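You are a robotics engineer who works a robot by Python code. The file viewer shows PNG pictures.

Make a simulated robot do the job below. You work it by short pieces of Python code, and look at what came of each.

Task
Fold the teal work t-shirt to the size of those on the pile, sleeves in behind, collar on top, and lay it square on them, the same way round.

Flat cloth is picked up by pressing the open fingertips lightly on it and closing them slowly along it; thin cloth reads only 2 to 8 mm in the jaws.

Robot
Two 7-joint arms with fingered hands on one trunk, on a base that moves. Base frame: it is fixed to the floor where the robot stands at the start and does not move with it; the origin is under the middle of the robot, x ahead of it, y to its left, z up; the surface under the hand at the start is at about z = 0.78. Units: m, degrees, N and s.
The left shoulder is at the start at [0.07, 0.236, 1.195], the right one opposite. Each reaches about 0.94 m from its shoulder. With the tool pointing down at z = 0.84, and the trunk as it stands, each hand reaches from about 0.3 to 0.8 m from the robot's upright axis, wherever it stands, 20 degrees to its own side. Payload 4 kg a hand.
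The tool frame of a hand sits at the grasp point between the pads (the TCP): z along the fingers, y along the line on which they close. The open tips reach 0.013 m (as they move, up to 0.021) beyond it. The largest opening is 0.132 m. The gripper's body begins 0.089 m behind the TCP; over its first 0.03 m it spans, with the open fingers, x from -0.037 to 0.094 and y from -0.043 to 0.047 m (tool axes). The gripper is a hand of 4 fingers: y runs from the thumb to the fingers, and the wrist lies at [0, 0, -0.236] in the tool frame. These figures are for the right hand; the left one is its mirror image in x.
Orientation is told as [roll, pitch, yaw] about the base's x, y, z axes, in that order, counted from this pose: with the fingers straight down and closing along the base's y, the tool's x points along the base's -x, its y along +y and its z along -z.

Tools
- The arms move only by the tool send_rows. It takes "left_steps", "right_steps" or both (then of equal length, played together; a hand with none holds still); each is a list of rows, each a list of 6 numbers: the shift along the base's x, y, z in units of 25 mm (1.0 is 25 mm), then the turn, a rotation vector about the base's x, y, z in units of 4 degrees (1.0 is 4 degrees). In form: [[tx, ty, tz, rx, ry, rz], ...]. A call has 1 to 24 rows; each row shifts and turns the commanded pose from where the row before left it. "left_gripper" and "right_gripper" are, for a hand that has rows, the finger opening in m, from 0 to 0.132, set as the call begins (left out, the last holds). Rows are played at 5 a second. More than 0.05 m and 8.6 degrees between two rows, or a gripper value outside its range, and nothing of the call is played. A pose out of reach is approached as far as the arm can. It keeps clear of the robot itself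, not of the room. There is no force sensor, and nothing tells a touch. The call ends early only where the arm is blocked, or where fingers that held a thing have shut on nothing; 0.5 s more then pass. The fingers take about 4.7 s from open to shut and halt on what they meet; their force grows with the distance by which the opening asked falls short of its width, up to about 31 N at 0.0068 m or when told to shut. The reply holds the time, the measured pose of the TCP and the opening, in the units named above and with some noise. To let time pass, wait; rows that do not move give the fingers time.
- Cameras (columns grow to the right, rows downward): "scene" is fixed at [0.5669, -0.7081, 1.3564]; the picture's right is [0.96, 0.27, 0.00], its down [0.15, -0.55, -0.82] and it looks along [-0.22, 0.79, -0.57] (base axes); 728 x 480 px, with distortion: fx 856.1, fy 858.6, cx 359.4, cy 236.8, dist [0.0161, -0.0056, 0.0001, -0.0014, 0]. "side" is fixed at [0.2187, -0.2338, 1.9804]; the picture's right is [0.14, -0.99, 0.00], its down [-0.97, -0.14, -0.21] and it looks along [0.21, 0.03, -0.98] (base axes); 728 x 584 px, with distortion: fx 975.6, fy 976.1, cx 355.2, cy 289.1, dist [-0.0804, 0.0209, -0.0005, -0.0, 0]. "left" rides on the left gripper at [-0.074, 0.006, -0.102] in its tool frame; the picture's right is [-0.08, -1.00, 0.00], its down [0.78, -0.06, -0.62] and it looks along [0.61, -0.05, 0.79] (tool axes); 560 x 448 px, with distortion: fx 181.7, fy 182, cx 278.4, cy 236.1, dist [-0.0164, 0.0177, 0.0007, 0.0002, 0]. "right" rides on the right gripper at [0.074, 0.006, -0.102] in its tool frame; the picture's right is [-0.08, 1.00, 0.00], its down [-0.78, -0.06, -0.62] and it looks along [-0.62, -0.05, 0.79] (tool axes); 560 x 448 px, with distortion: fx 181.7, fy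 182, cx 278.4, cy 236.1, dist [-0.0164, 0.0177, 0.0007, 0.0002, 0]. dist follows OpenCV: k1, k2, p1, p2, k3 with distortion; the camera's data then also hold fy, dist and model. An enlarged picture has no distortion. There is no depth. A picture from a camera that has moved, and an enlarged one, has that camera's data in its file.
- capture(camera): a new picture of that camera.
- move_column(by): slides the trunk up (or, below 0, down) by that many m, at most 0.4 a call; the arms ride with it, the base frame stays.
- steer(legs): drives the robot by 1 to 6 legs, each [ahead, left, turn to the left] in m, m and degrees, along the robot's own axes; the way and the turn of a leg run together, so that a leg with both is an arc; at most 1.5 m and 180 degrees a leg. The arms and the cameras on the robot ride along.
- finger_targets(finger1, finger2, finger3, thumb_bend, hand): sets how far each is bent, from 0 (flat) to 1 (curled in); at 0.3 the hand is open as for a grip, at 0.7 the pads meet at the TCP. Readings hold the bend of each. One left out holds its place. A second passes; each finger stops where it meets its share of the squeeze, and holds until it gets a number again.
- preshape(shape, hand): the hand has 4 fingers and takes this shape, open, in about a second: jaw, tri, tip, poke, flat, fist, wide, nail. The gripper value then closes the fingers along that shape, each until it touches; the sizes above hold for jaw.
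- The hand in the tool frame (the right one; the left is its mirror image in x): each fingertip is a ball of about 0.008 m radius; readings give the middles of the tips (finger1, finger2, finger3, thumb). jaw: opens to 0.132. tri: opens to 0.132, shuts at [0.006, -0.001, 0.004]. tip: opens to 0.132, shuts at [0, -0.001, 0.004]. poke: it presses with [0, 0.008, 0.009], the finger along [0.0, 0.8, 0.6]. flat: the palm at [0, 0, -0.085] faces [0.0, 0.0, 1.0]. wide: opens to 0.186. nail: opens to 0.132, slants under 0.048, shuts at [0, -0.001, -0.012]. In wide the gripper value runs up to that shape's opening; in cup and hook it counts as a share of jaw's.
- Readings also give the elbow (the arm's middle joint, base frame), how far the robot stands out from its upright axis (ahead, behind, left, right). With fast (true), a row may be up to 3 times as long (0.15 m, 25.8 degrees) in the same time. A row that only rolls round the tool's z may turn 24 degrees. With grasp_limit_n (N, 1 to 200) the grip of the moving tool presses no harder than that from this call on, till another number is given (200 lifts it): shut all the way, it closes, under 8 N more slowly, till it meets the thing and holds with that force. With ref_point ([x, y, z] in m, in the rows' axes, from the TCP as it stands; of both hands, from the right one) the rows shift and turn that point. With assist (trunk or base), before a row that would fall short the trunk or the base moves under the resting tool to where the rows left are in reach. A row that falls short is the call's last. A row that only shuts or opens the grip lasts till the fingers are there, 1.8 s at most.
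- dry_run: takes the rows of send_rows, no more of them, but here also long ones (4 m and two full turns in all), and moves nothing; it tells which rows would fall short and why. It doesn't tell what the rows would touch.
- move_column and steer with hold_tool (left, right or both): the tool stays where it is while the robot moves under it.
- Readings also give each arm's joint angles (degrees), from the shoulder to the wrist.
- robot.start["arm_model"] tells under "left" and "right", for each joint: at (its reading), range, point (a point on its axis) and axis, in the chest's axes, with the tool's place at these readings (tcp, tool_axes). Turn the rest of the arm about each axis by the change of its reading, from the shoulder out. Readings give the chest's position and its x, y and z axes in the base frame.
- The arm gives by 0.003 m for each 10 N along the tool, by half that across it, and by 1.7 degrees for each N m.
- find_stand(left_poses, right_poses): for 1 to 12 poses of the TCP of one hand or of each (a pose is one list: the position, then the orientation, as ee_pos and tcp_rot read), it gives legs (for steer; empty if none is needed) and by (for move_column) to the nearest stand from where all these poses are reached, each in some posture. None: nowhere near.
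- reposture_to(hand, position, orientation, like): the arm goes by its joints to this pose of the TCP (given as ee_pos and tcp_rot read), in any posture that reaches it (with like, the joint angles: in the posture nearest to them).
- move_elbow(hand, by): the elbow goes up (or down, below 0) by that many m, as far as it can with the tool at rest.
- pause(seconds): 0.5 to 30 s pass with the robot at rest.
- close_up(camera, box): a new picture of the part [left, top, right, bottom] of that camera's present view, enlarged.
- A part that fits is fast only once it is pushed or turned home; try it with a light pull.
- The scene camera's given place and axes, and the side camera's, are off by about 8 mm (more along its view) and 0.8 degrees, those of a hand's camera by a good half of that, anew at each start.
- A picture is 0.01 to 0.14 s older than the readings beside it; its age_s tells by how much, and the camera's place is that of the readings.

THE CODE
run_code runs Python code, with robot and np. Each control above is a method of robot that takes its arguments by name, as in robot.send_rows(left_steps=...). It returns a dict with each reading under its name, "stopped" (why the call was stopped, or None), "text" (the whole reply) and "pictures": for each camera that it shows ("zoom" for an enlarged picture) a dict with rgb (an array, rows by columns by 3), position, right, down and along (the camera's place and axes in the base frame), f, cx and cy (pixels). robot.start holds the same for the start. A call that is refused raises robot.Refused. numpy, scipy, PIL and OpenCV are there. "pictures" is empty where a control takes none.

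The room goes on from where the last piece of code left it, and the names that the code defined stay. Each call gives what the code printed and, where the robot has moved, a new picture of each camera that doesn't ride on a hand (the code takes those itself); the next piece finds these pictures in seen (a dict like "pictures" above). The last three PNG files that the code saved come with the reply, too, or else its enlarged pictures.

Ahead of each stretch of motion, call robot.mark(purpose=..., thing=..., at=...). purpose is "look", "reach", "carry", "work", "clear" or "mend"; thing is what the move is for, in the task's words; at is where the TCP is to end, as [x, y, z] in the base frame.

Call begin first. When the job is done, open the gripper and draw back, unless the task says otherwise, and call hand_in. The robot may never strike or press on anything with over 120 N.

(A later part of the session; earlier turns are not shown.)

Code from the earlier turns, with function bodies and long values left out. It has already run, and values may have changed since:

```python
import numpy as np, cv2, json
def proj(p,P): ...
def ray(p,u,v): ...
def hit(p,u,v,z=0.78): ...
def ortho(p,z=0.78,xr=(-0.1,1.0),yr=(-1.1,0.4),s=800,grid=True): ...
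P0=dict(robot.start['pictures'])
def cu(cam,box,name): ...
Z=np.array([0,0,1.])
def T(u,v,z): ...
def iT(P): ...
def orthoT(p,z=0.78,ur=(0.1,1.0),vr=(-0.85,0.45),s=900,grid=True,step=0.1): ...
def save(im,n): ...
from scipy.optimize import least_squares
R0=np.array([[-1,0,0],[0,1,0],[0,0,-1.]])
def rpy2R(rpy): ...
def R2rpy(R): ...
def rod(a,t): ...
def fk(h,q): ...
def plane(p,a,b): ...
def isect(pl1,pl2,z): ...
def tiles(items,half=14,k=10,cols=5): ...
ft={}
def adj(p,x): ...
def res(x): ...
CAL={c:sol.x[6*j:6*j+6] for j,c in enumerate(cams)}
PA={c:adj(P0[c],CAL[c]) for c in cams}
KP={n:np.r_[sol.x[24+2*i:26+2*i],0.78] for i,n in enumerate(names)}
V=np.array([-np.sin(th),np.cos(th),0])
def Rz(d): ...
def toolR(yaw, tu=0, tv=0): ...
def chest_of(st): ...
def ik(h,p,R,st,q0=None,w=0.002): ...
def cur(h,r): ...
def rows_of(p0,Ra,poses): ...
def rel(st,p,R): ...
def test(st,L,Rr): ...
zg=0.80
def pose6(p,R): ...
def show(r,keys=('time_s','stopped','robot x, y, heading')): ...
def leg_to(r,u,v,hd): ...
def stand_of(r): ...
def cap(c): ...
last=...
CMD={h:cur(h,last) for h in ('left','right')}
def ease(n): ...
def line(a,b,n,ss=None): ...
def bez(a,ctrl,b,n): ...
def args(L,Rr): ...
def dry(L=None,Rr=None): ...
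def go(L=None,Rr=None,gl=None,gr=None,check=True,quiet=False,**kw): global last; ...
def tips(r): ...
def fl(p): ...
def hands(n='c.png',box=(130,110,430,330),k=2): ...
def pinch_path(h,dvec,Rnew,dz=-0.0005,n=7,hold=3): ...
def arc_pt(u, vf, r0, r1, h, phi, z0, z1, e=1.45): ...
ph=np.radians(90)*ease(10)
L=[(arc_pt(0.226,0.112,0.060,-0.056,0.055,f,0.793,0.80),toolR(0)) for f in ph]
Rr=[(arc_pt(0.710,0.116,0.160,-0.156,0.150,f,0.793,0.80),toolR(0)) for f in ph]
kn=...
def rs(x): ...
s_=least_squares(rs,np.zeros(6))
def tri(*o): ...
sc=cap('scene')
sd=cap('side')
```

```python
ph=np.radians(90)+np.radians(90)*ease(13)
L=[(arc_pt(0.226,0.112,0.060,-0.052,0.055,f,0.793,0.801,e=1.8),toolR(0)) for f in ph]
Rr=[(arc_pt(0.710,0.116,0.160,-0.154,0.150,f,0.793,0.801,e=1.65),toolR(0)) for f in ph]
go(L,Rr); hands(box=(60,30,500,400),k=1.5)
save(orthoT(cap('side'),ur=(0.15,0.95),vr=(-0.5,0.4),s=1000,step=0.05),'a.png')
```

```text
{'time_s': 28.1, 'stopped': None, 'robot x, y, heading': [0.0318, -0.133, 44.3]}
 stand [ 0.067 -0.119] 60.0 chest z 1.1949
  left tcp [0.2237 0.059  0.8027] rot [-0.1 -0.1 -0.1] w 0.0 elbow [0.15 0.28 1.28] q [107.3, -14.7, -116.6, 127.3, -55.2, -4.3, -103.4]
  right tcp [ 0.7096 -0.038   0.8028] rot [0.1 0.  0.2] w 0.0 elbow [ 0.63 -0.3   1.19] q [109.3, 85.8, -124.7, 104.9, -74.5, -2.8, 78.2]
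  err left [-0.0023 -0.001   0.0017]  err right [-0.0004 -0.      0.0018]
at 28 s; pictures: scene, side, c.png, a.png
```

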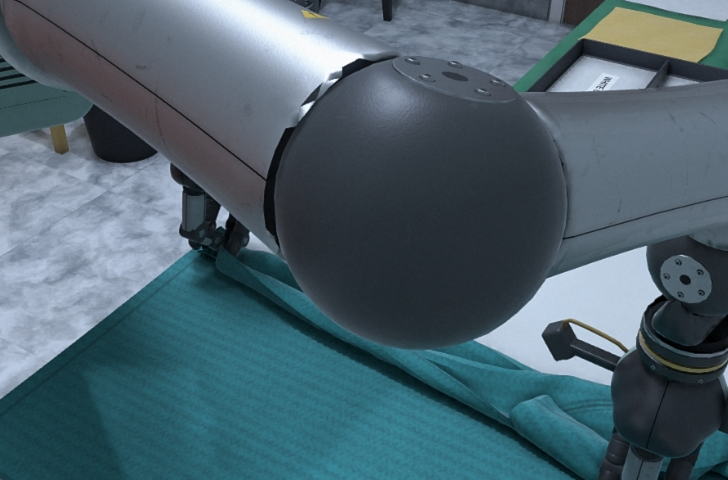

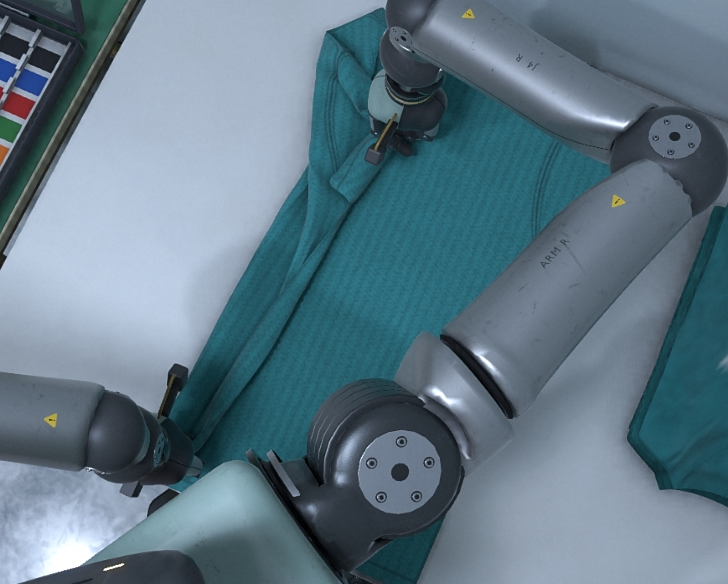

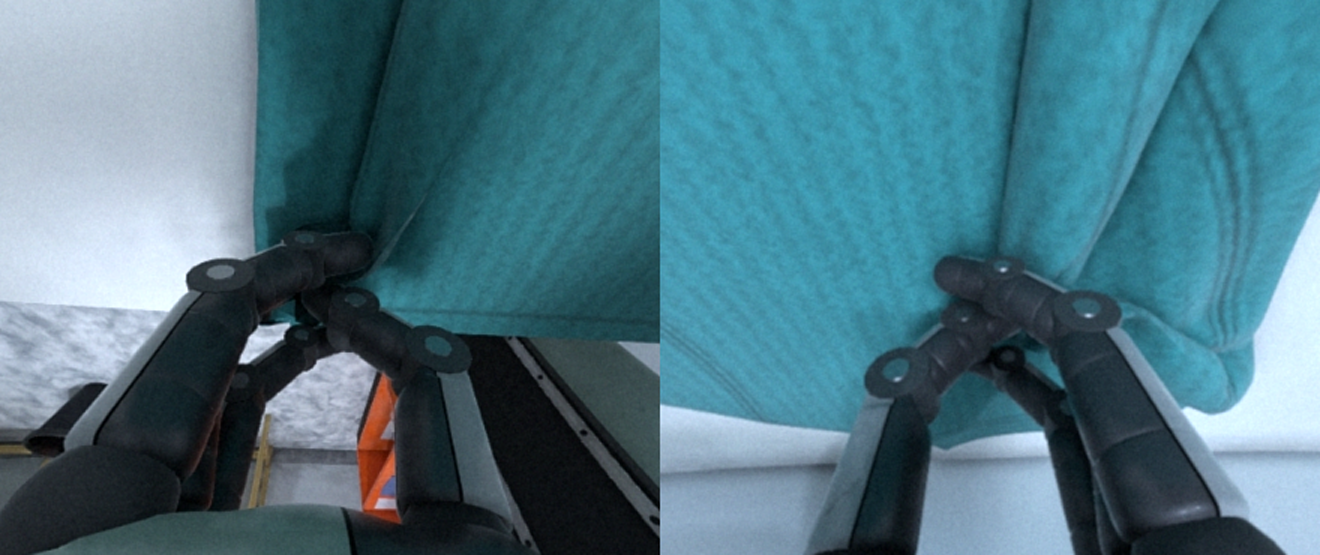

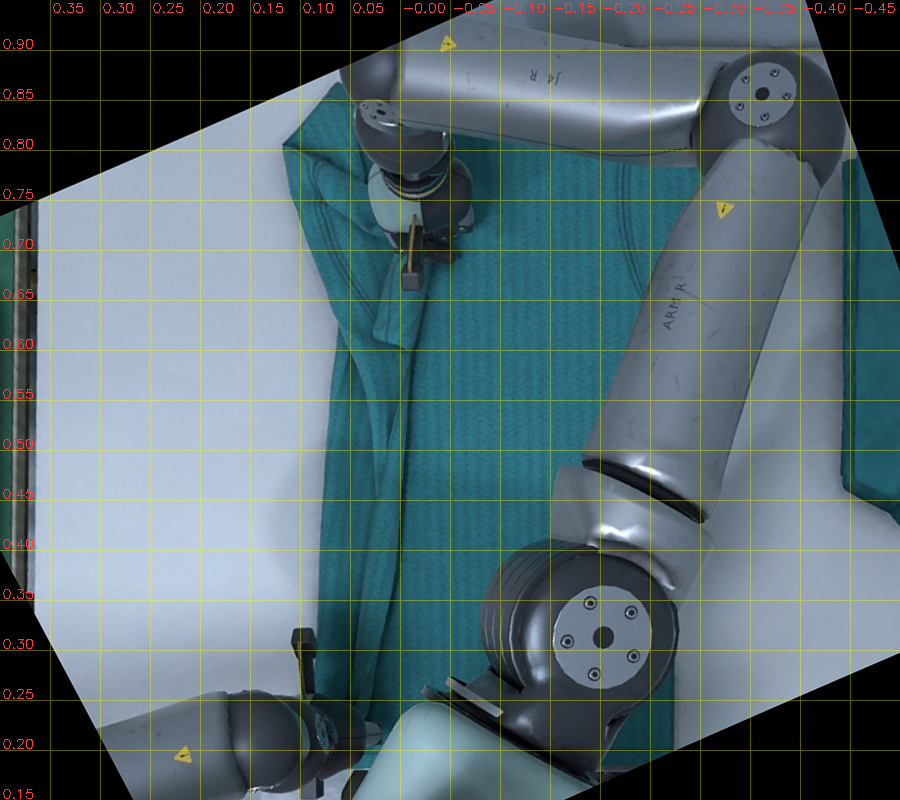

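```python
from scipy.interpolate import CubicSpline
def spl(h,pts,n,Rend=None,ss=None,knots=None):
    P=np.array([CMD[h][0]]+[T(*p) for p in pts]); 
    t=np.linspace(0,1,len(P)) if knots is None else np.array(knots,float)
    cs=CubicSpline(t,P,bc_type='natural'); ss=ease(n) if ss is None else ss
    Rs=line(CMD[h],(P[-1],CMD[h][1] if Rend is None else Rend),n,ss)
    return [(cs(s),R) for s,(_,R) in zip(ss,Rs)]
robot.mark(purpose='mend',thing='pull the pleat out of the left side of the teal t-shirt',at=fl(T(0.712,0.225,0.93)))
L=spl('left',[(0.225,0.062,0.85),(0.224,0.095,0.882),(0.223,0.152,0.858)],16)
Rr=spl('right',[(0.71,0.01,0.92),(0.71,0.11,0.985),(0.712,0.222,0.925)],16)
go(L,Rr); hands(box=(60,30,500,400),k=1.5)
save(orthoT(cap('side'),ur=(0.15,0.95),vr=(-0.5,0.4),s=1000,step=0.05),'a.png')
```

```text
{'time_s': 32.0, 'stopped': None, 'robot x, y, heading': [0.0318, -0.133, 44.3]}
 stand [ 0.067 -0.119] 60.0 chest z 1.1951
  left tcp [0.2215 0.1511 0.859 ] rot [-0.1  0.1  0.1] w 0.0 elbow [0.07 0.34 1.32] q [113.9, 2.6, -115.0, 129.5, -57.0, 4.4, -117.1]
  right tcp [0.7119 0.2221 0.9244] rot [-0.1 -0.1  0. ] w 0.0 elbow [ 0.61 -0.05  1.3 ] q [116.5, 39.4, -133.0, 73.8, -70.9, 26.1, 91.1]
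  err left [-0.0015 -0.0009  0.001 ]  err right [-0.0001  0.0001 -0.0006]
at 35 s; pictures: scene, side, c.png, a.png
```

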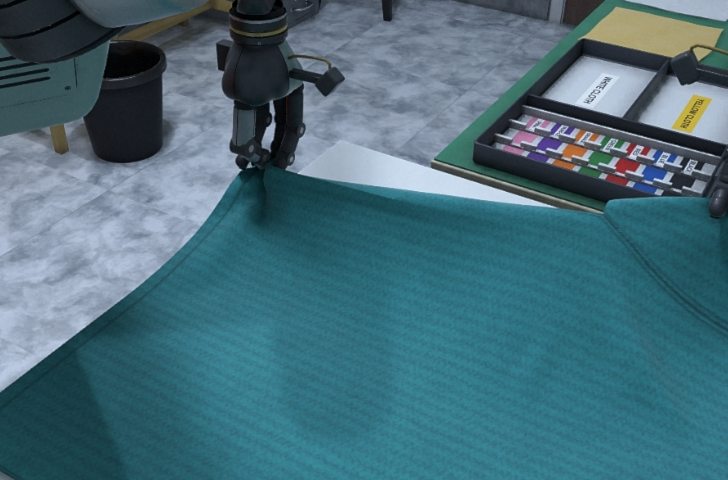

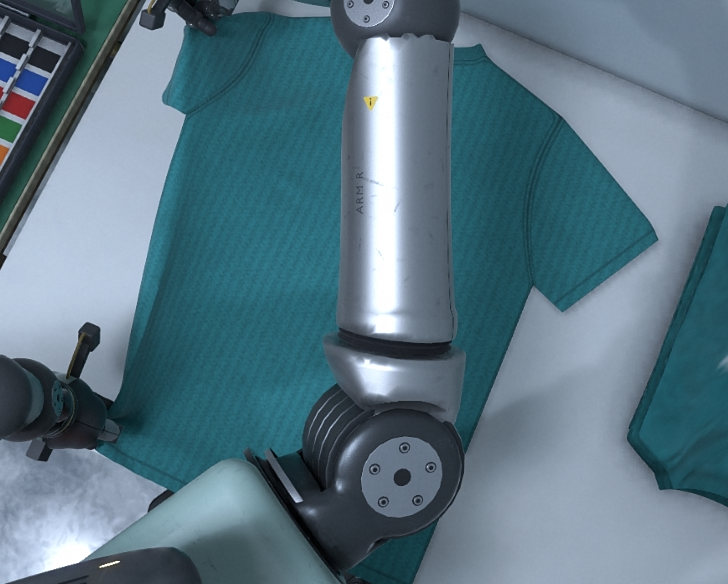

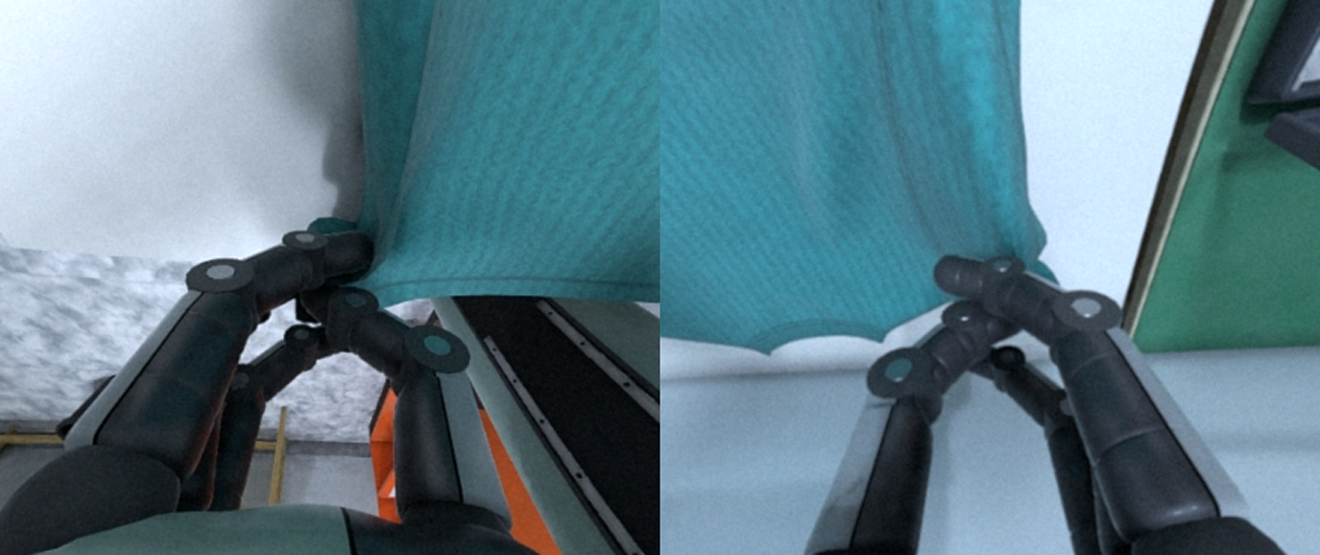

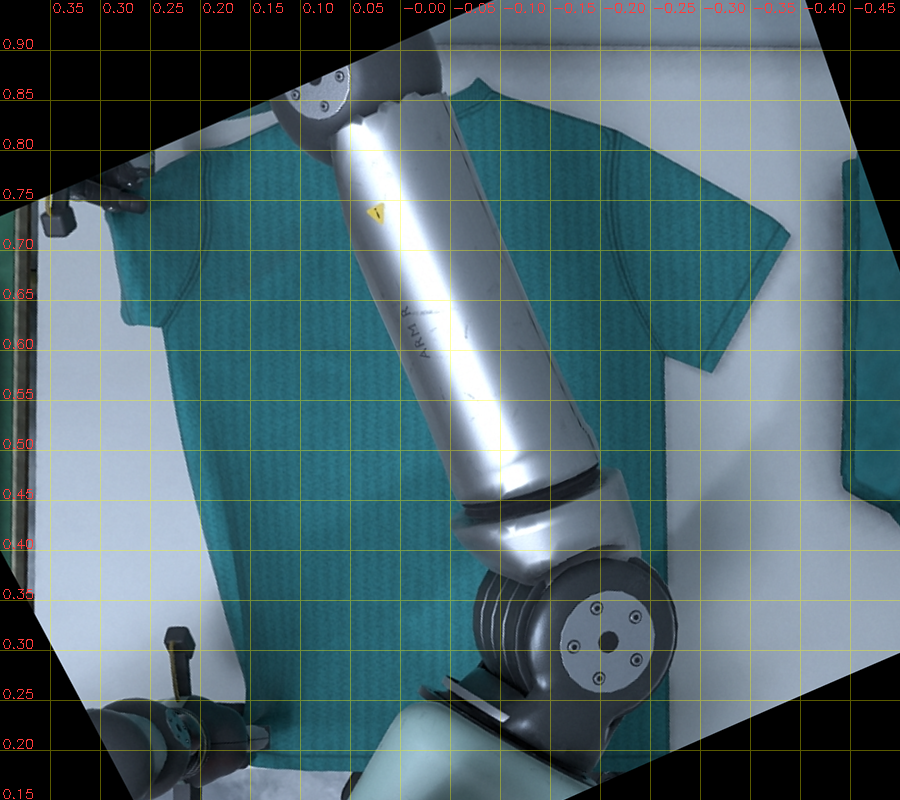

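```python
robot.mark(purpose='work',thing='fold the left side and sleeve of the teal t-shirt in',at=fl(T(0.715,-0.02,0.80)))
L=spl('left',[(0.225,0.13,0.858),(0.227,0.108,0.853)],14)
Rr=spl('right',[(0.716,0.16,0.945),(0.72,0.095,0.945)],14)
go(L,Rr); hands(box=(60,30,500,400),k=1.5)
save(orthoT(cap('side'),ur=(0.15,0.95),vr=(-0.5,0.4),s=1000,step=0.05),'a.png')
```

```text
{'time_s': 38.8, 'stopped': None, 'robot x, y, heading': [0.0318, -0.133, 44.3]}
 stand [ 0.067 -0.119] 60.0 chest z 1.1955
  left tcp [0.2251 0.1075 0.8537] rot [-0.1  0.   0.1] w 0.0 elbow [0.1  0.32 1.32] q [112.4, -3.8, -112.1, 130.1, -57.9, 2.8, -109.6]
  right tcp [0.7195 0.0954 0.9446] rot [-0.1 -0.1  0. ] w 0.0 elbow [ 0.63 -0.18  1.31] q [131.3, 59.4, -138.4, 94.4, -77.2, 18.4, 88.5]
  err left [-0.0019 -0.0005  0.0007]  err right [-0.0005  0.0004 -0.0004]
at 42 s; pictures: scene, side, c.png, a.png
```

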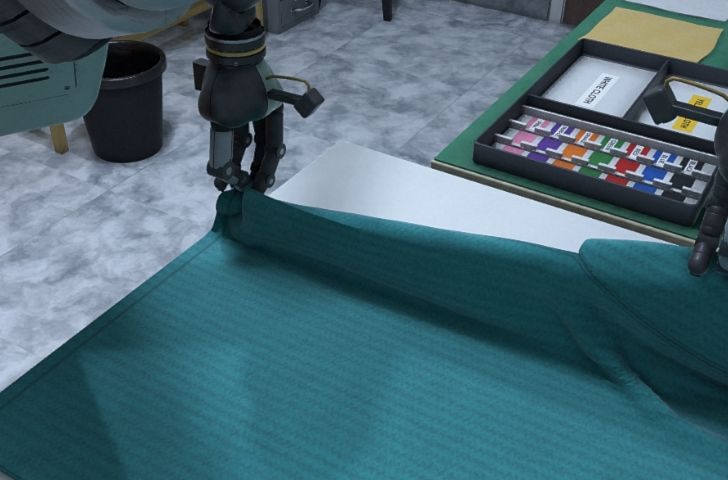

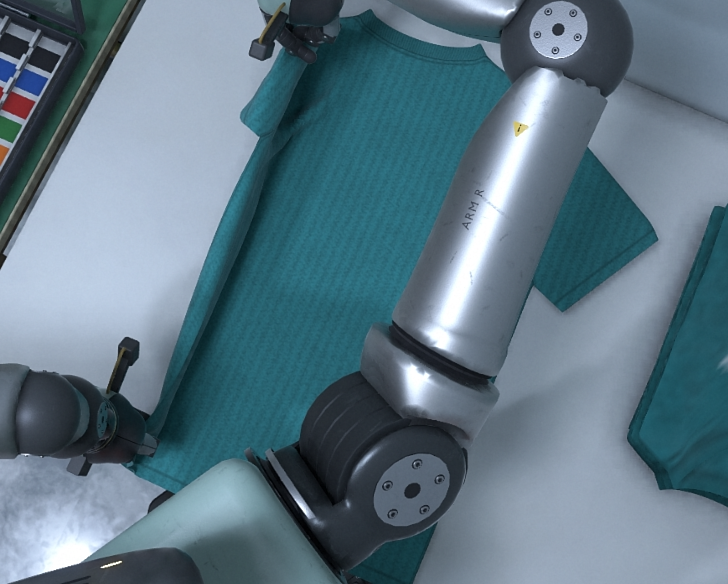

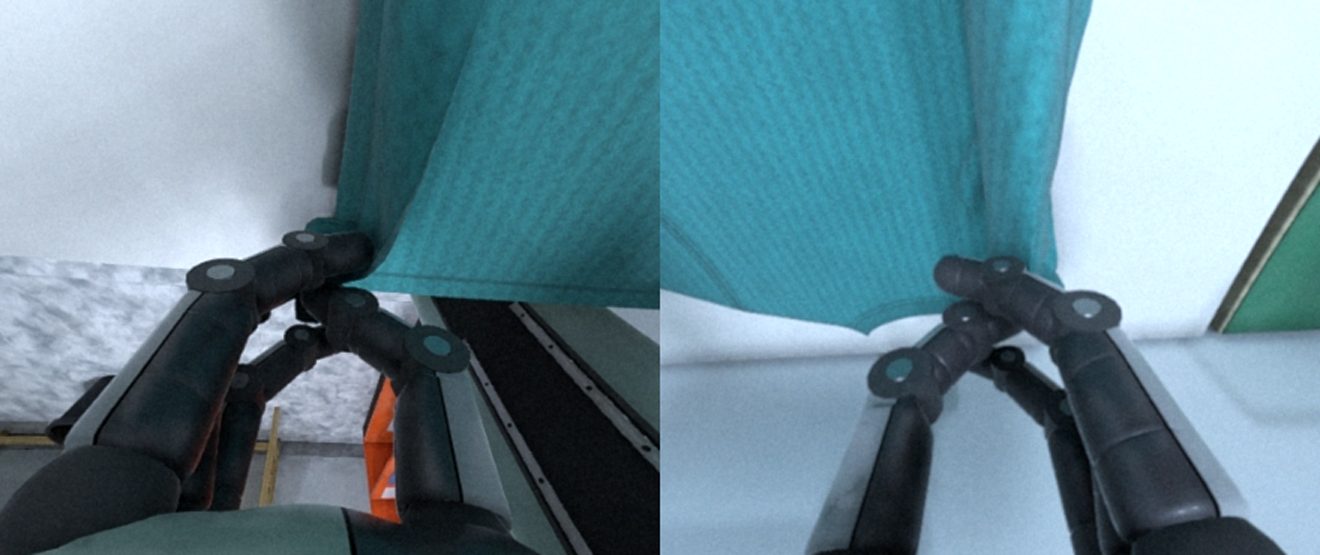

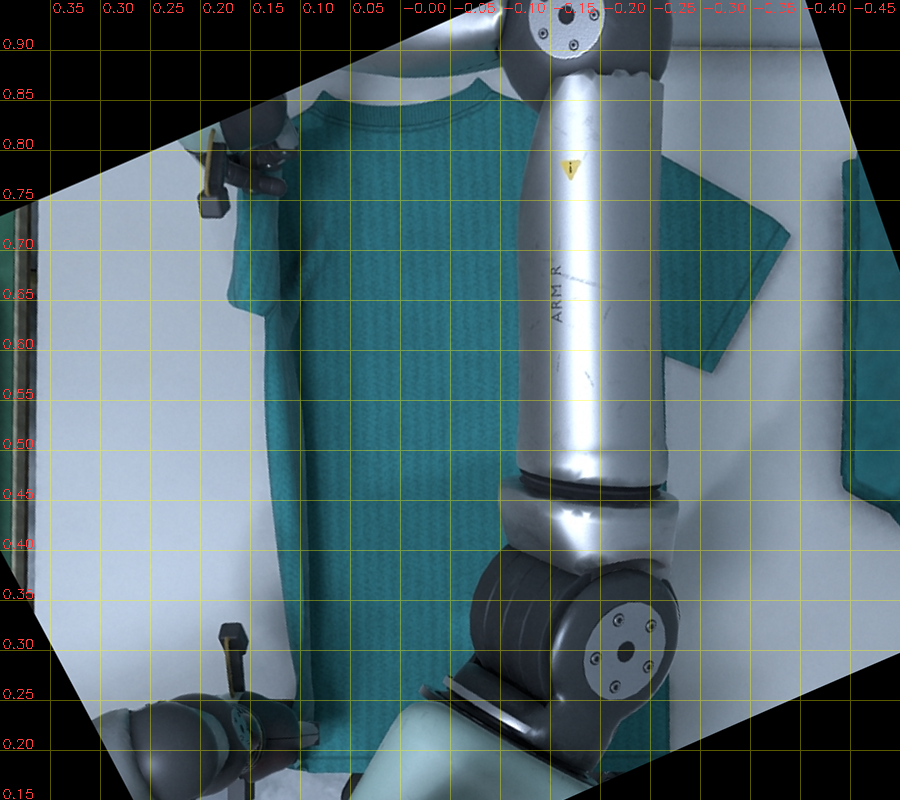

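```python
L=spl('left',[(0.228,0.091,0.828),(0.229,0.067,0.802)],14)
Rr=spl('right',[(0.718,0.040,0.882),(0.714,-0.022,0.806)],14,Rend=toolR(0,tv=-22))
print(dry(L,Rr))
go(L,Rr); hands(box=(60,30,500,400),k=1.5)
save(orthoT(cap('side'),ur=(0.15,0.95),vr=(-0.5,0.4),s=1000,step=0.05),'a.png')
```

```text
every row is in reach
{'time_s': 50.4, 'stopped': None, 'robot x, y, heading': [0.0318, -0.133, 44.3]}
 stand [ 0.067 -0.119] 60.0 chest z 1.1943
  left tcp [0.2268 0.0666 0.8035] rot [ 0.  -0.1 -0. ] w 0.0 elbow [0.15 0.29 1.27] q [106.2, -13.0, -116.1, 126.8, -56.7, -4.2, -105.2]
  right tcp [ 0.7146 -0.0215  0.8065] rot [22.1  0.2  0. ] w 0.0 elbow [ 0.58 -0.38  1.16] q [110.3, 102.9, -123.4, 108.7, -58.4, 0.7, 64.9]
  err left [-0.0022 -0.0004  0.0015]  err right [0.0006 0.0005 0.0005]
at 51 s; pictures: scene, side, c.png, a.png
```

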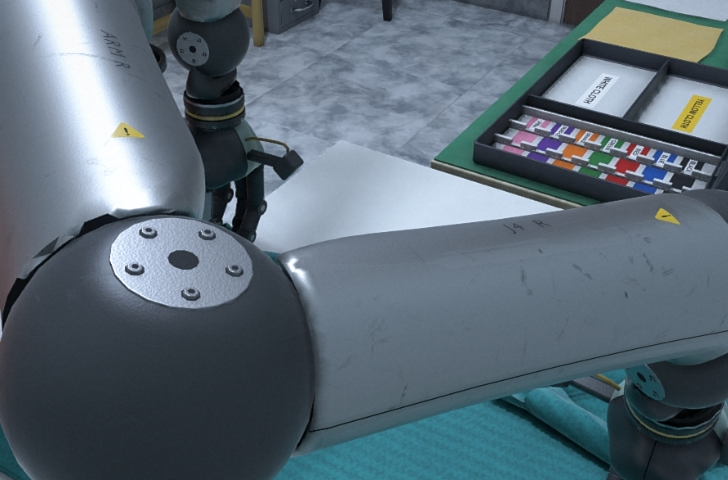

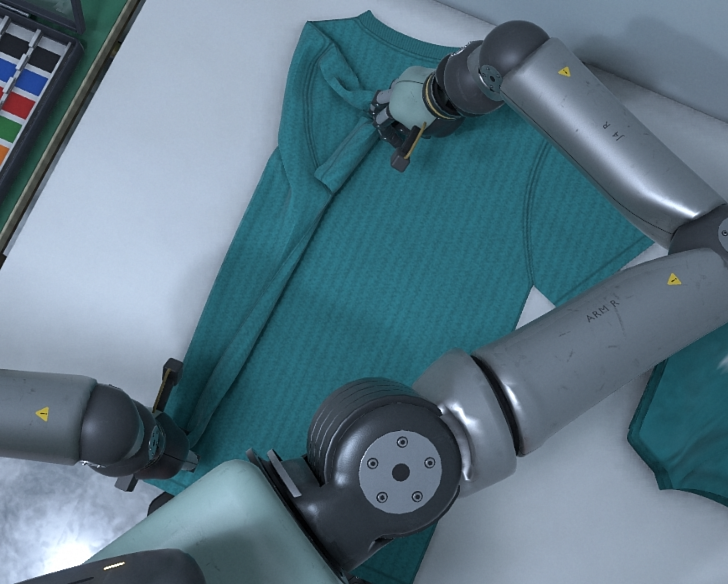

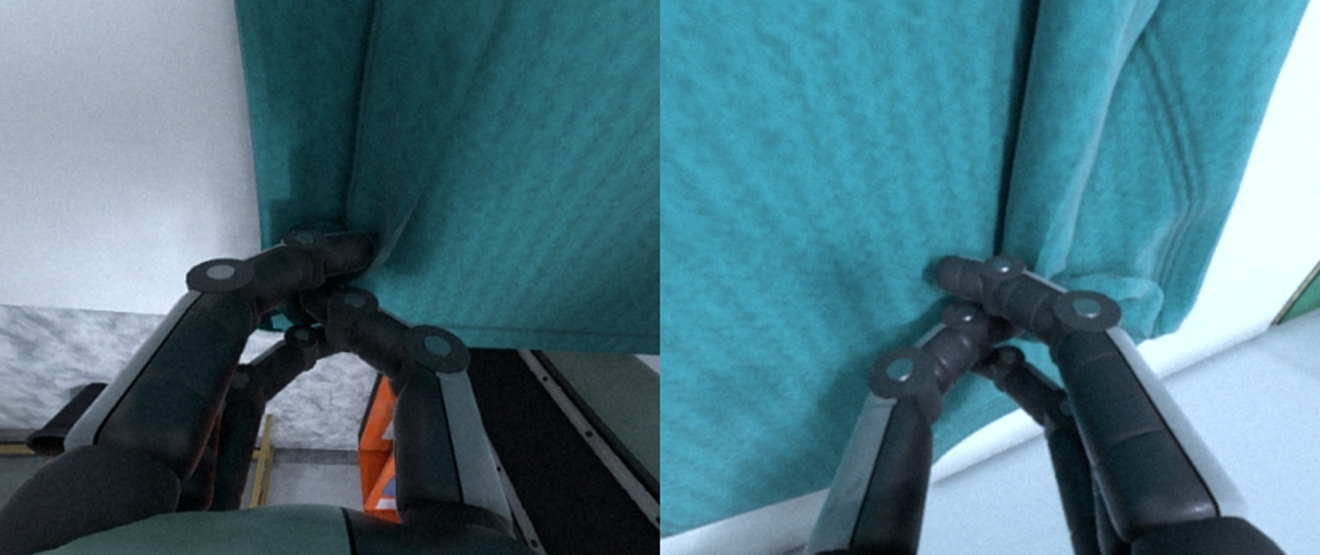

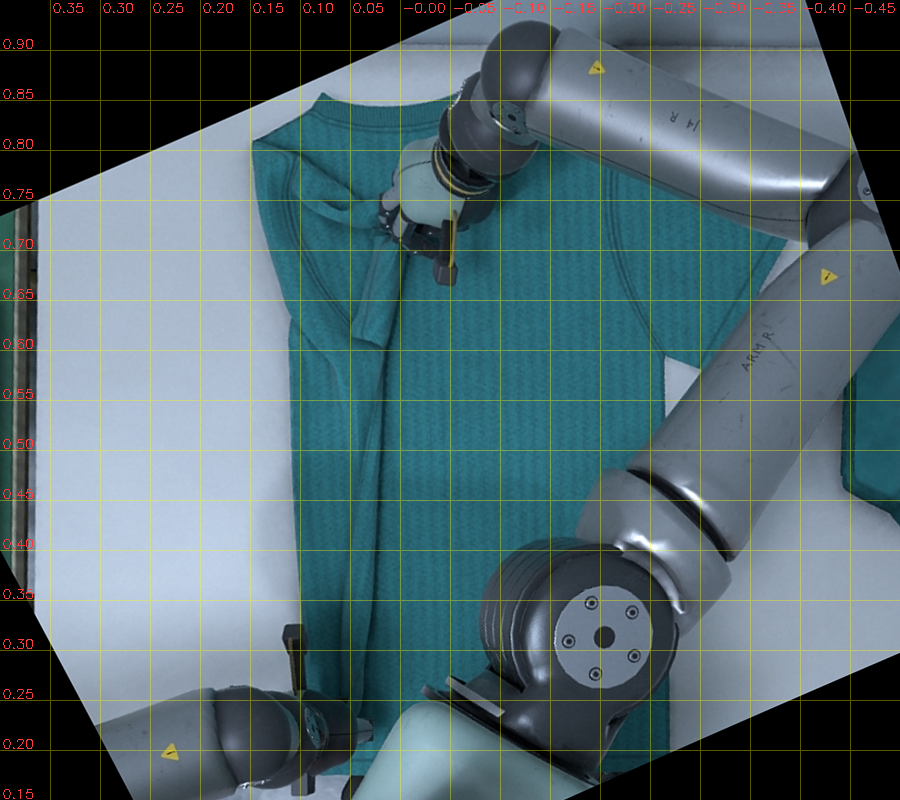

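```python
robot.mark(purpose='clear',thing='left side of the teal t-shirt',at=fl(T(0.70,-0.08,0.90)))
kn_=[0,5/14,9/14,1]
L=spl('left',[(0.229,0.056,0.806),(0.232,0.04,0.83),(0.25,0.05,0.91)],14,ss=np.arange(1,15)/14,knots=kn_)
Rr=spl('right',[(0.714,-0.036,0.808),(0.712,-0.075,0.822),(0.68,-0.085,0.91)],14,ss=np.arange(1,15)/14,knots=kn_,Rend=toolR(0,tv=-8))
print(dry(L,Rr))
go(L,Rr,gl=0.03,gr=0.03); hands(box=(60,30,500,400),k=1.5)
save(orthoT(cap('side'),ur=(0.15,0.95),vr=(-0.5,0.4),s=1000,step=0.05),'a.png')
```

```text
every row is in reach
{'time_s': 53.8, 'stopped': None, 'robot x, y, heading': [0.0318, -0.133, 44.3]}
 stand [ 0.067 -0.119] 60.0 chest z 1.1948
  left tcp [0.248  0.05   0.9108] rot [-0.2 -0.1  0.1] w 0.0304 elbow [0.12 0.28 1.34] q [117.3, -9.6, -99.4, 128.5, -62.0, 12.3, -100.9]
  right tcp [ 0.6801 -0.0843  0.9099] rot [7.9 0.1 0. ] w 0.0307 elbow [ 0.57 -0.39  1.21] q [79.3, 104.3, -76.1, 120.5, -83.9, 5.8, 77.2]
  err left [-0.002  -0.      0.0008]  err right [ 0.0001  0.0007 -0.0001]
at 54 s; pictures: scene, side, c.png, a.png
```

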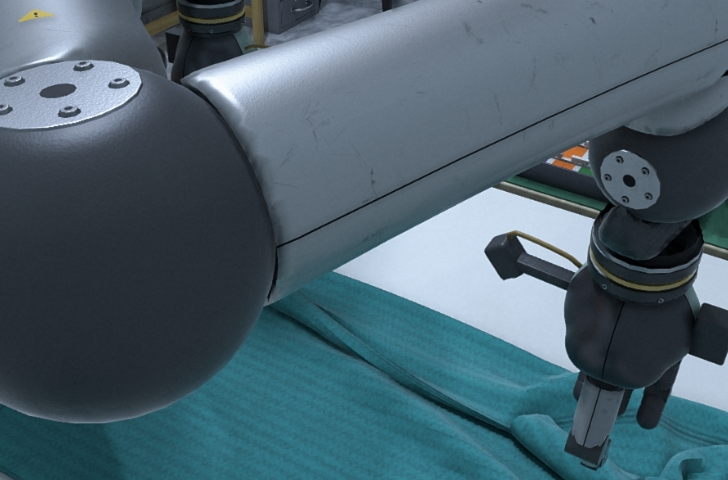

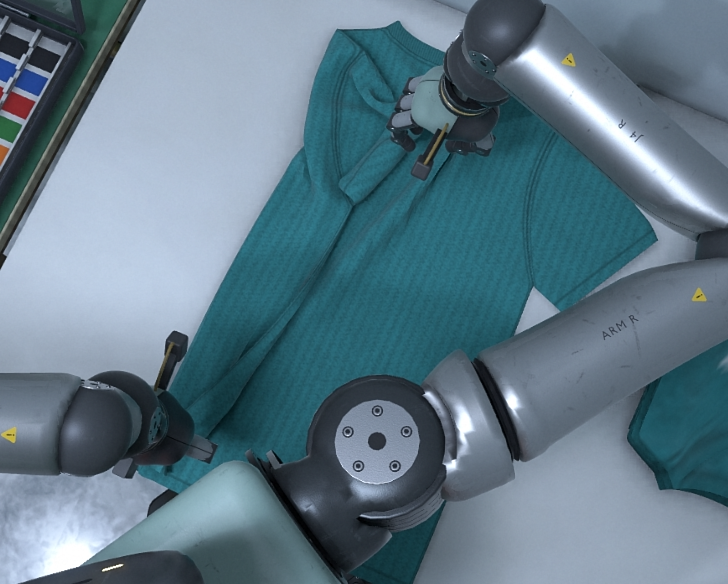

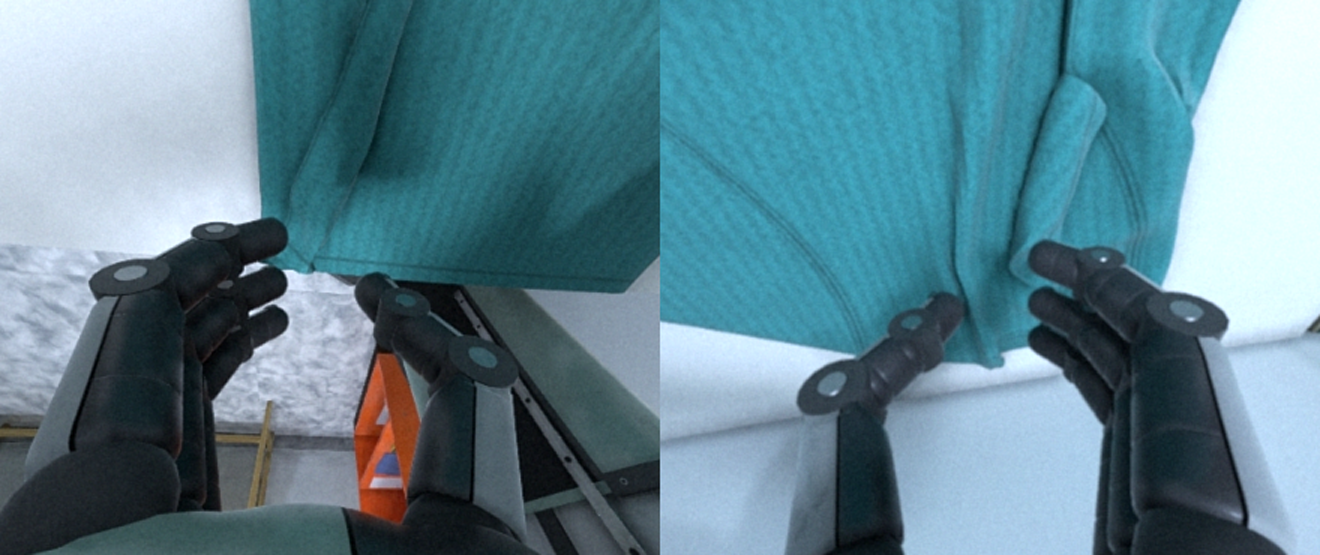

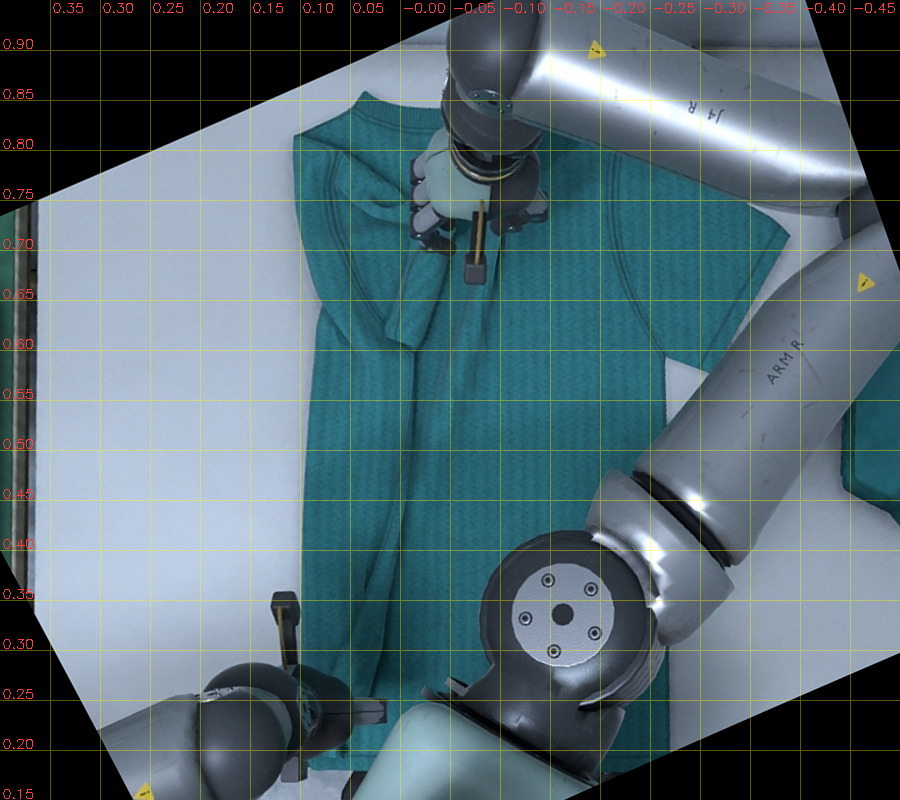

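```python
for st2 in [(0.04,0.0,-55,1.195),(0.05,-0.02,-55,1.195)]:
  print(st2)
  for h,pp in [('right',[(0.215,-0.25,zg),(0.215,-0.2,0.86),(0.215,-0.14,zg)]),('left',[(0.715,-0.36,0.88),(0.715,-0.36,zg),(0.715,-0.395,0.81),(0.715,-0.19,0.98),(0.715,0.01,zg)])]:
    for yaw in (0,180):
        q=np.array([110,15,-120,90,-60,20,0.])
        for u,v,z in pp:
            q,e,a,pts=ik(h,T(u,v,z),toolR(yaw),st2,q); print(h,yaw,(u,v,z),q.round(0),round(e,3),round(a,1),pts[3].round(2),'rel',rel(st2,T(u,v,z),np.eye(3))[0].round(2))
save(orthoT(cap('right'),ur=(0.55,0.95),vr=(-0.45,0.2),s=1600,step=0.05),'a.png')
save(orthoT(cap('left'),ur=(0.12,0.5),vr=(-0.35,0.2),s=1600,step=0.05),'b.png')
```

```text
(0.04, 0.0, -55, 1.195)
right 0 (0.215, -0.25, 0.8) [  98.    4. -114.  125.  -66.   -6.   62.] 0.0 0.0 [ 0.09 -0.47  1.23] rel [ 0.31 -0.    0.8 ]
right 0 (0.215, -0.2, 0.86) [ 104.   -1. -105.  130.  -70.    1.   75.] 0.0 0.0 [ 0.11 -0.44  1.27] rel [0.26 0.03 0.86]
right 0 (0.215, -0.14, 0.8) [  96.  -14. -111.  125.  -68.   -7.   81.] 0.0 0.0 [ 0.17 -0.4   1.22] rel [0.22 0.06 0.8 ]
right 180 (0.215, -0.25, 0.8) [ 108.   -1. -123.  125.  -52.   -3. -115.] 0.0 0.0 [ 0.11 -0.44  1.29] rel [ 0.31 -0.    0.8 ]
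right 180 (0.215, -0.2, 0.86) [ 114.   -5. -112.  131.  -56.    4. -103.] 0.0 0.0 [ 0.12 -0.42  1.33] rel [0.26 0.03 0.86]
right 180 (0.215, -0.14, 0.8) [ 106.  -18. -116.  126.  -56.   -4.  -96.] 0.0 0.0 [ 0.17 -0.37  1.27] rel [0.22 0.06 0.8 ]
left 0 (0.715, -0.36, 0.88) [ 105.   22. -140.   51.  -63.   38.  -93.] 0.0 0.0 [ 0.55 -0.12  1.26] rel [0.68 0.35 0.88]
left 0 (0.715, -0.36, 0.8) [  96.   21. -139.   46.  -56.   35.  -91.] 0.0 0.0 [ 0.55 -0.13  1.21] rel [0.68 0.35 0.8 ]
left 0 (0.715, -0.395, 0.81) [  91.   11. -145.   28.  -58.   47.  -95.] 0.0 0.0 [ 0.51 -0.17  1.18] rel [0.71 0.33 0.81]
left 0 (0.715, -0.19, 0.98) [ 134.   48. -146.   88.  -71.   29.  -95.] 0.0 0.0 [0.59 0.07 1.35] rel [0.54 0.44 0.98]
left 0 (0.715, 0.01, 0.8) [ 129.   87. -146.   99.  -73.   -1. -114.] 0.0 0.0 [0.58 0.24 1.2 ] rel [0.38 0.56 0.8 ]
left 180 (0.715, -0.36, 0.88) [  98.   23. -120.   41.  -78.   25.   73.] 0.0 0.0 [ 0.55 -0.12  1.23] rel [0.68 0.35 0.88]
left 180 (0.715, -0.36, 0.8) [  90.   21. -121.   36.  -71.   25.   74.] 0.0 0.0 [ 0.55 -0.13  1.18] rel [0.68 0.35 0.8 ]
left 180 (0.715, -0.395, 0.81) [  90.   10. -144.   24.  -61.   47.   82.] 0.0 0.0 [ 0.5  -0.18  1.17] rel [0.71 0.33 0.81]
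left 180 (0.715, -0.19, 0.98) [ 133.   49. -143.   87.  -74.   27.   84.] 0.0 0.0 [0.59 0.07 1.34] rel [0.54 0.44 0.98]
left 180 (0.715, 0.01, 0.8) [ 129.   87. -146.   99.  -73.   -1.   66.] 0.0 0.0 [0.58 0.24 1.2 ] rel [0.38 0.56 0.8 ]
(0.05, -0.02, -55, 1.195)
right 0 (0.215, -0.25, 0.8) [  97.    2. -114.  127.  -66.   -8.   67.] 0.0 0.0 [ 0.11 -0.48  1.23] rel [0.28 0.   0.8 ]
right 0 (0.215, -0.2, 0.86) [ 103.   -4. -104.  132.  -70.    1.   79.] 0.0 0.0 [ 0.13 -0.45  1.27] rel [0.24 0.03 0.86]
right 0 (0.215, -0.14, 0.8) [  96.  -17. -110.  126.  -69.   -8.   85.] 0.0 0.0 [ 0.19 -0.4   1.22] rel [0.19 0.07 0.8 ]
right 180 (0.215, -0.25, 0.8) [ 103.   -0. -118.  127.  -60.   -6. -112.] 0.0 0.0 [ 0.12 -0.47  1.26] rel [0.28 0.   0.8 ]
right 180 (0.215, -0.2, 0.86) [ 109.   -5. -107.  132.  -64.    2. -100.] 0.0 0.0 [ 0.14 -0.44  1.3 ] rel [0.24 0.03 0.86]
right 180 (0.215, -0.14, 0.8) [ 101.  -19. -113.  126.  -62.   -6.  -94.] 0.0 0.0 [ 0.19 -0.39  1.25] rel [0.19 0.07 0.8 ]
left 0 (0.715, -0.36, 0.88) [ 110.   26. -143.   62.  -57.   36.  -87.] 0.0 0.0 [ 0.57 -0.12  1.28] rel [0.66 0.35 0.88]
left 0 (0.715, -0.36, 0.8) [ 101.   25. -143.   58.  -51.   32.  -85.] 0.0 0.0 [ 0.57 -0.13  1.23] rel [0.66 0.35 0.8 ]
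left 0 (0.715, -0.395, 0.81) [  99.   18. -145.   48.  -52.   39.  -85.] 0.0 0.0 [ 0.55 -0.16  1.22] rel [0.69 0.33 0.81]
left 0 (0.715, -0.19, 0.98) [ 137.   52. -146.   93.  -73.   26.  -94.] 0.0 0.0 [0.6  0.07 1.35] rel [0.52 0.45 0.98]
left 0 (0.715, 0.01, 0.8) [ 132.   93. -145.  102.  -78.   -5. -116.] 0.0 0.0 [0.58 0.25 1.18] rel [0.36 0.56 0.8 ]
left 180 (0.715, -0.36, 0.88) [  99.   30. -116.   53.  -78.   19.   78.] 0.0 0.0 [ 0.58 -0.11  1.23] rel [0.66 0.35 0.88]
left 180 (0.715, -0.36, 0.8) [  91.   29. -116.   49.  -71.   17.   78.] 0.0 0.0 [ 0.58 -0.12  1.19] rel [0.66 0.35 0.8 ]
left 180 (0.715, -0.395, 0.81) [  91.   19. -123.   35.  -71.   27.   75.] 0.0 0.0 [ 0.55 -0.17  1.18] rel [0.69 0.33 0.81]
left 180 (0.715, -0.19, 0.98) [ 129.   57. -131.   90.  -83.   20.   82.] 0.0 0.0 [0.61 0.08 1.31] rel [0.52 0.45 0.98]
left 180 (0.715, 0.01, 0.8) [ 122.   92. -136.  102.  -77.   -4.   64.] 0.0 0.0 [0.58 0.25 1.18] rel [0.36 0.56 0.8 ]
at 54 s; pictures: a.png, b.png
```

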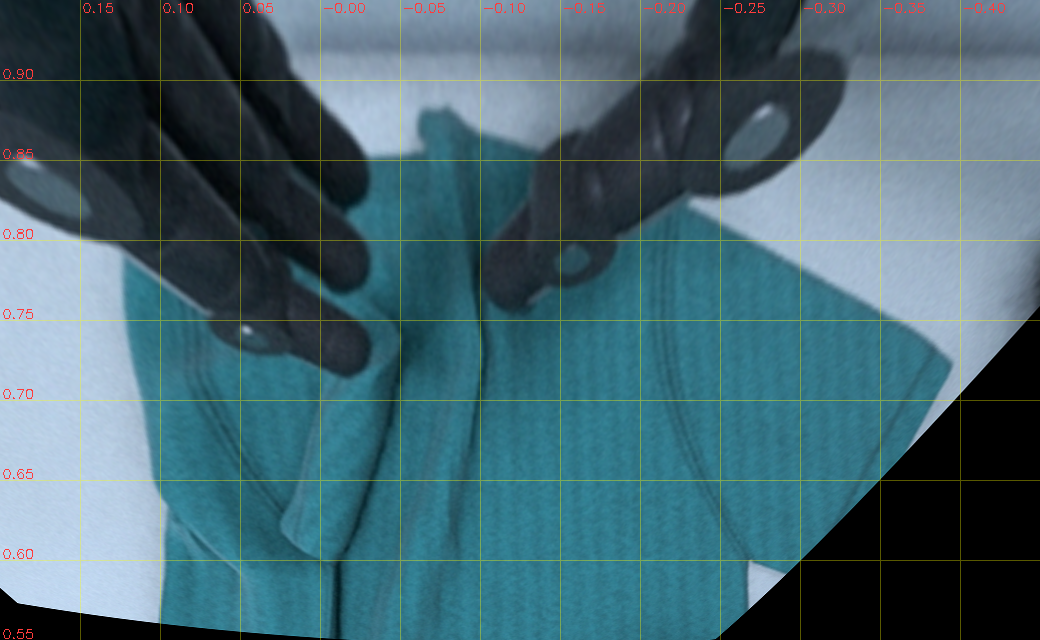

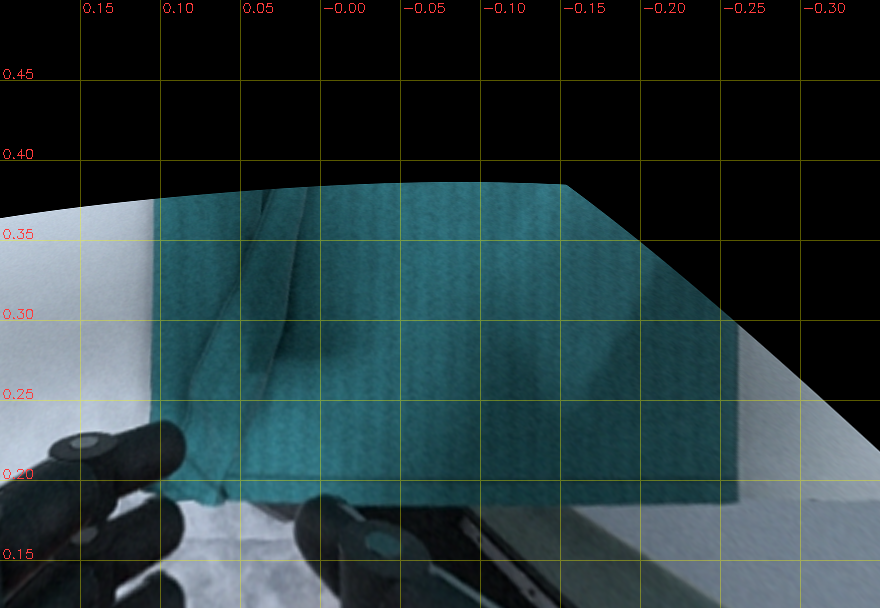

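```python
def relpose(r,a,l,z,yaw):
    c,Rc=chest_of(stand_of(r)); p=c+Rc@np.array([a,l,0]); p[2]=z; return p,Rc@Rz(yaw)@R0
robot.mark(purpose='reach',thing='right sleeve and hem corner of the teal t-shirt',at=fl(T(0.715,-0.36,0.80)))
tl=relpose(last,0.50,0.28,0.97,25); tr=relpose(last,0.36,-0.10,0.97,25)
L=bez(CMD['left'],[T(0.25,0.25,0.97)],tl,18); Rr=bez(CMD['right'],[T(0.6,0.12,0.97)],tr,18)
print(dry(L,Rr))
go(L,Rr)
if last['right_joint angles'][0]>60 and last['right_joint angles'][1]<70:
    last=robot.steer(legs=[leg_to(last,0.042,-0.02,-55)]); show(last)
    CMD={h:cur(h,last) for h in ('left','right')}
save(orthoT(cap('side'),ur=(0.15,0.95),vr=(-0.5,0.4),s=1000,step=0.05),'a.png')
```

```text
right hand would fall short: row 18 (row 18: joint 1, 2 at its end (1 is at the shoulder); short by 0.01 m and 2.0 degrees; another posture of the arm reaches the last pose; with assist the robot looks for a place from which the rows are in reach)
NOT SENT: right hand would fall short: row 18 (row 18: joint 1, 2 at its end (1 is at the shoulder); short by 0.01 m and 2.0 degrees; another posture of the arm reaches the last pose; with assist the robot looks for a place from which the rows are in reach)
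Traceback (most recent call last):
  File "code26", line 7, in <module>
    go(L,Rr)
    ~~^^^^^^
  File "code15", line 27, in go
    if 'every row is in reach' not in t: print('NOT SENT:',t); raise RuntimeError('reach')
                                                               ^^^^^^^^^^^^^^^^^^^^^^^^^^^
RuntimeError: reach
at 54 s; pictures: scene, side
```

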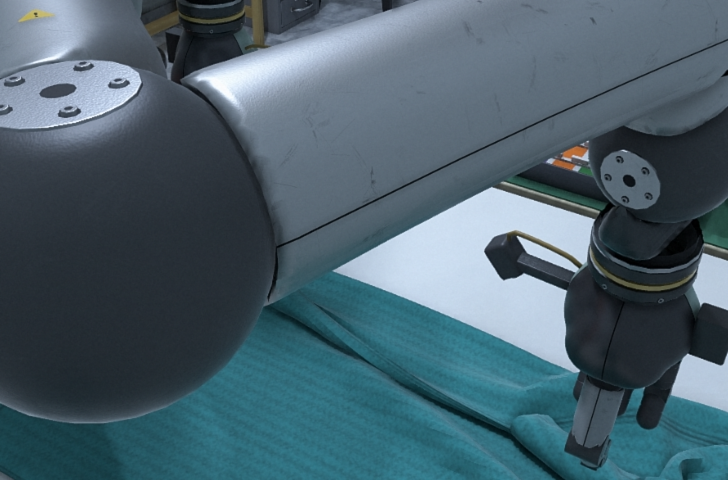

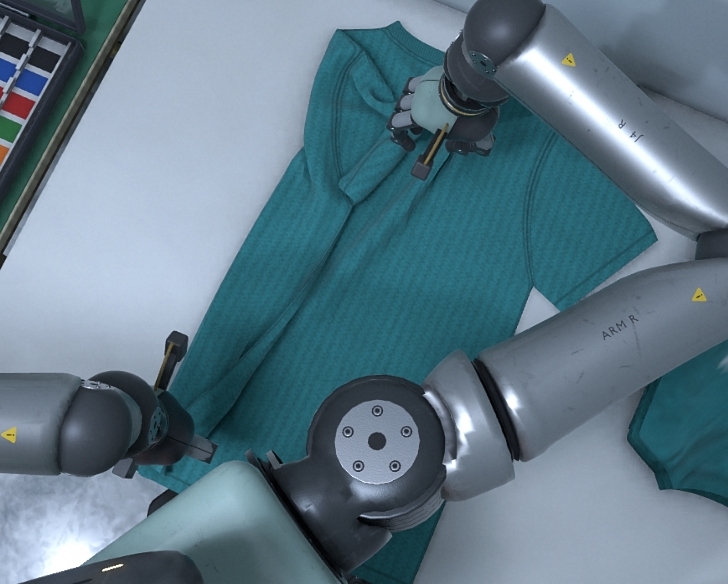

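```python
st=stand_of(last); c,Rc=chest_of(st)
q1,e,a,pts=ik('right',*tr,st,[115,20,-110,115,-70,15,70]); print(q1.round(0),e,a)
q0=np.array(last['right_joint angles'])
for s in np.linspace(0,1,11):
    p,R,pts=fk('right',q0+(q1-q0)*s); print(round(s,1),iT(c+Rc@p).round(2),'wrist',iT(c+Rc@pts[5]).round(2),'elbow',iT(c+Rc@pts[3]).round(2))
for ctrl,end in [(T(0.72,0.1,0.90),relpose(last,0.45,-0.12,0.93,10)),(T(0.70,0.1,0.86),relpose(last,0.45,-0.12,0.90,10))]:
    Rr=bez(CMD['right'],[ctrl],end,18); print(dry(None,Rr+line(Rr[-1],relpose(last,0.66,-0.2,0.9,10),6)))
```

```text
[ 119.   30. -103.  134.  -74.   19.   79.] 2.605405296437787e-07 3.542313650951261e-05
0.0 [ 0.68 -0.09  0.91] wrist [ 0.68 -0.12  1.15] elbow [ 0.57 -0.39  1.21]
0.1 [ 0.65 -0.02  0.91] wrist [ 0.66 -0.07  1.15] elbow [ 0.6  -0.36  1.2 ]
0.2 [0.61 0.03 0.92] wrist [ 0.64 -0.02  1.15] elbow [ 0.62 -0.32  1.2 ]
0.3 [0.57 0.08 0.93] wrist [0.61 0.02 1.16] elbow [ 0.64 -0.28  1.2 ]
0.4 [0.53 0.11 0.94] wrist [0.57 0.06 1.17] elbow [ 0.65 -0.23  1.21]
0.5 [0.49 0.14 0.95] wrist [0.53 0.09 1.18] elbow [ 0.65 -0.19  1.22]
0.6 [0.45 0.15 0.96] wrist [0.49 0.11 1.19] elbow [ 0.65 -0.15  1.24]
0.7 [0.41 0.16 0.97] wrist [0.45 0.13 1.2 ] elbow [ 0.64 -0.11  1.26]
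0.8 [0.38 0.16 0.97] wrist [0.41 0.14 1.2 ] elbow [ 0.62 -0.07  1.29]
0.9 [0.35 0.16 0.97] wrist [0.37 0.15 1.21] elbow [ 0.6  -0.04  1.32]
1.0 [0.33 0.15 0.97] wrist [0.33 0.15 1.21] elbow [ 0.57 -0.01  1.34]
right hand would fall short: row 18, 20, 21, 22, 23, 24 (row 18: joint 1, 2 at its end (1 is at the shoulder); short by 0.017 m and 2.0 degrees; another posture of the arm reaches the last pose; with assist the robot looks for a place from which the rows are in reach)
right hand would fall short: row 17, 18, 20, 21, 22, 23, 24 (row 17: joint 1, 2 at its end (1 is at the shoulder); short by 0.007 m and 1.0 degrees; another posture of the arm reaches the last pose; with assist the robot looks for a place from which the rows are in reach)
at 54 s; pictures: scene, side
```

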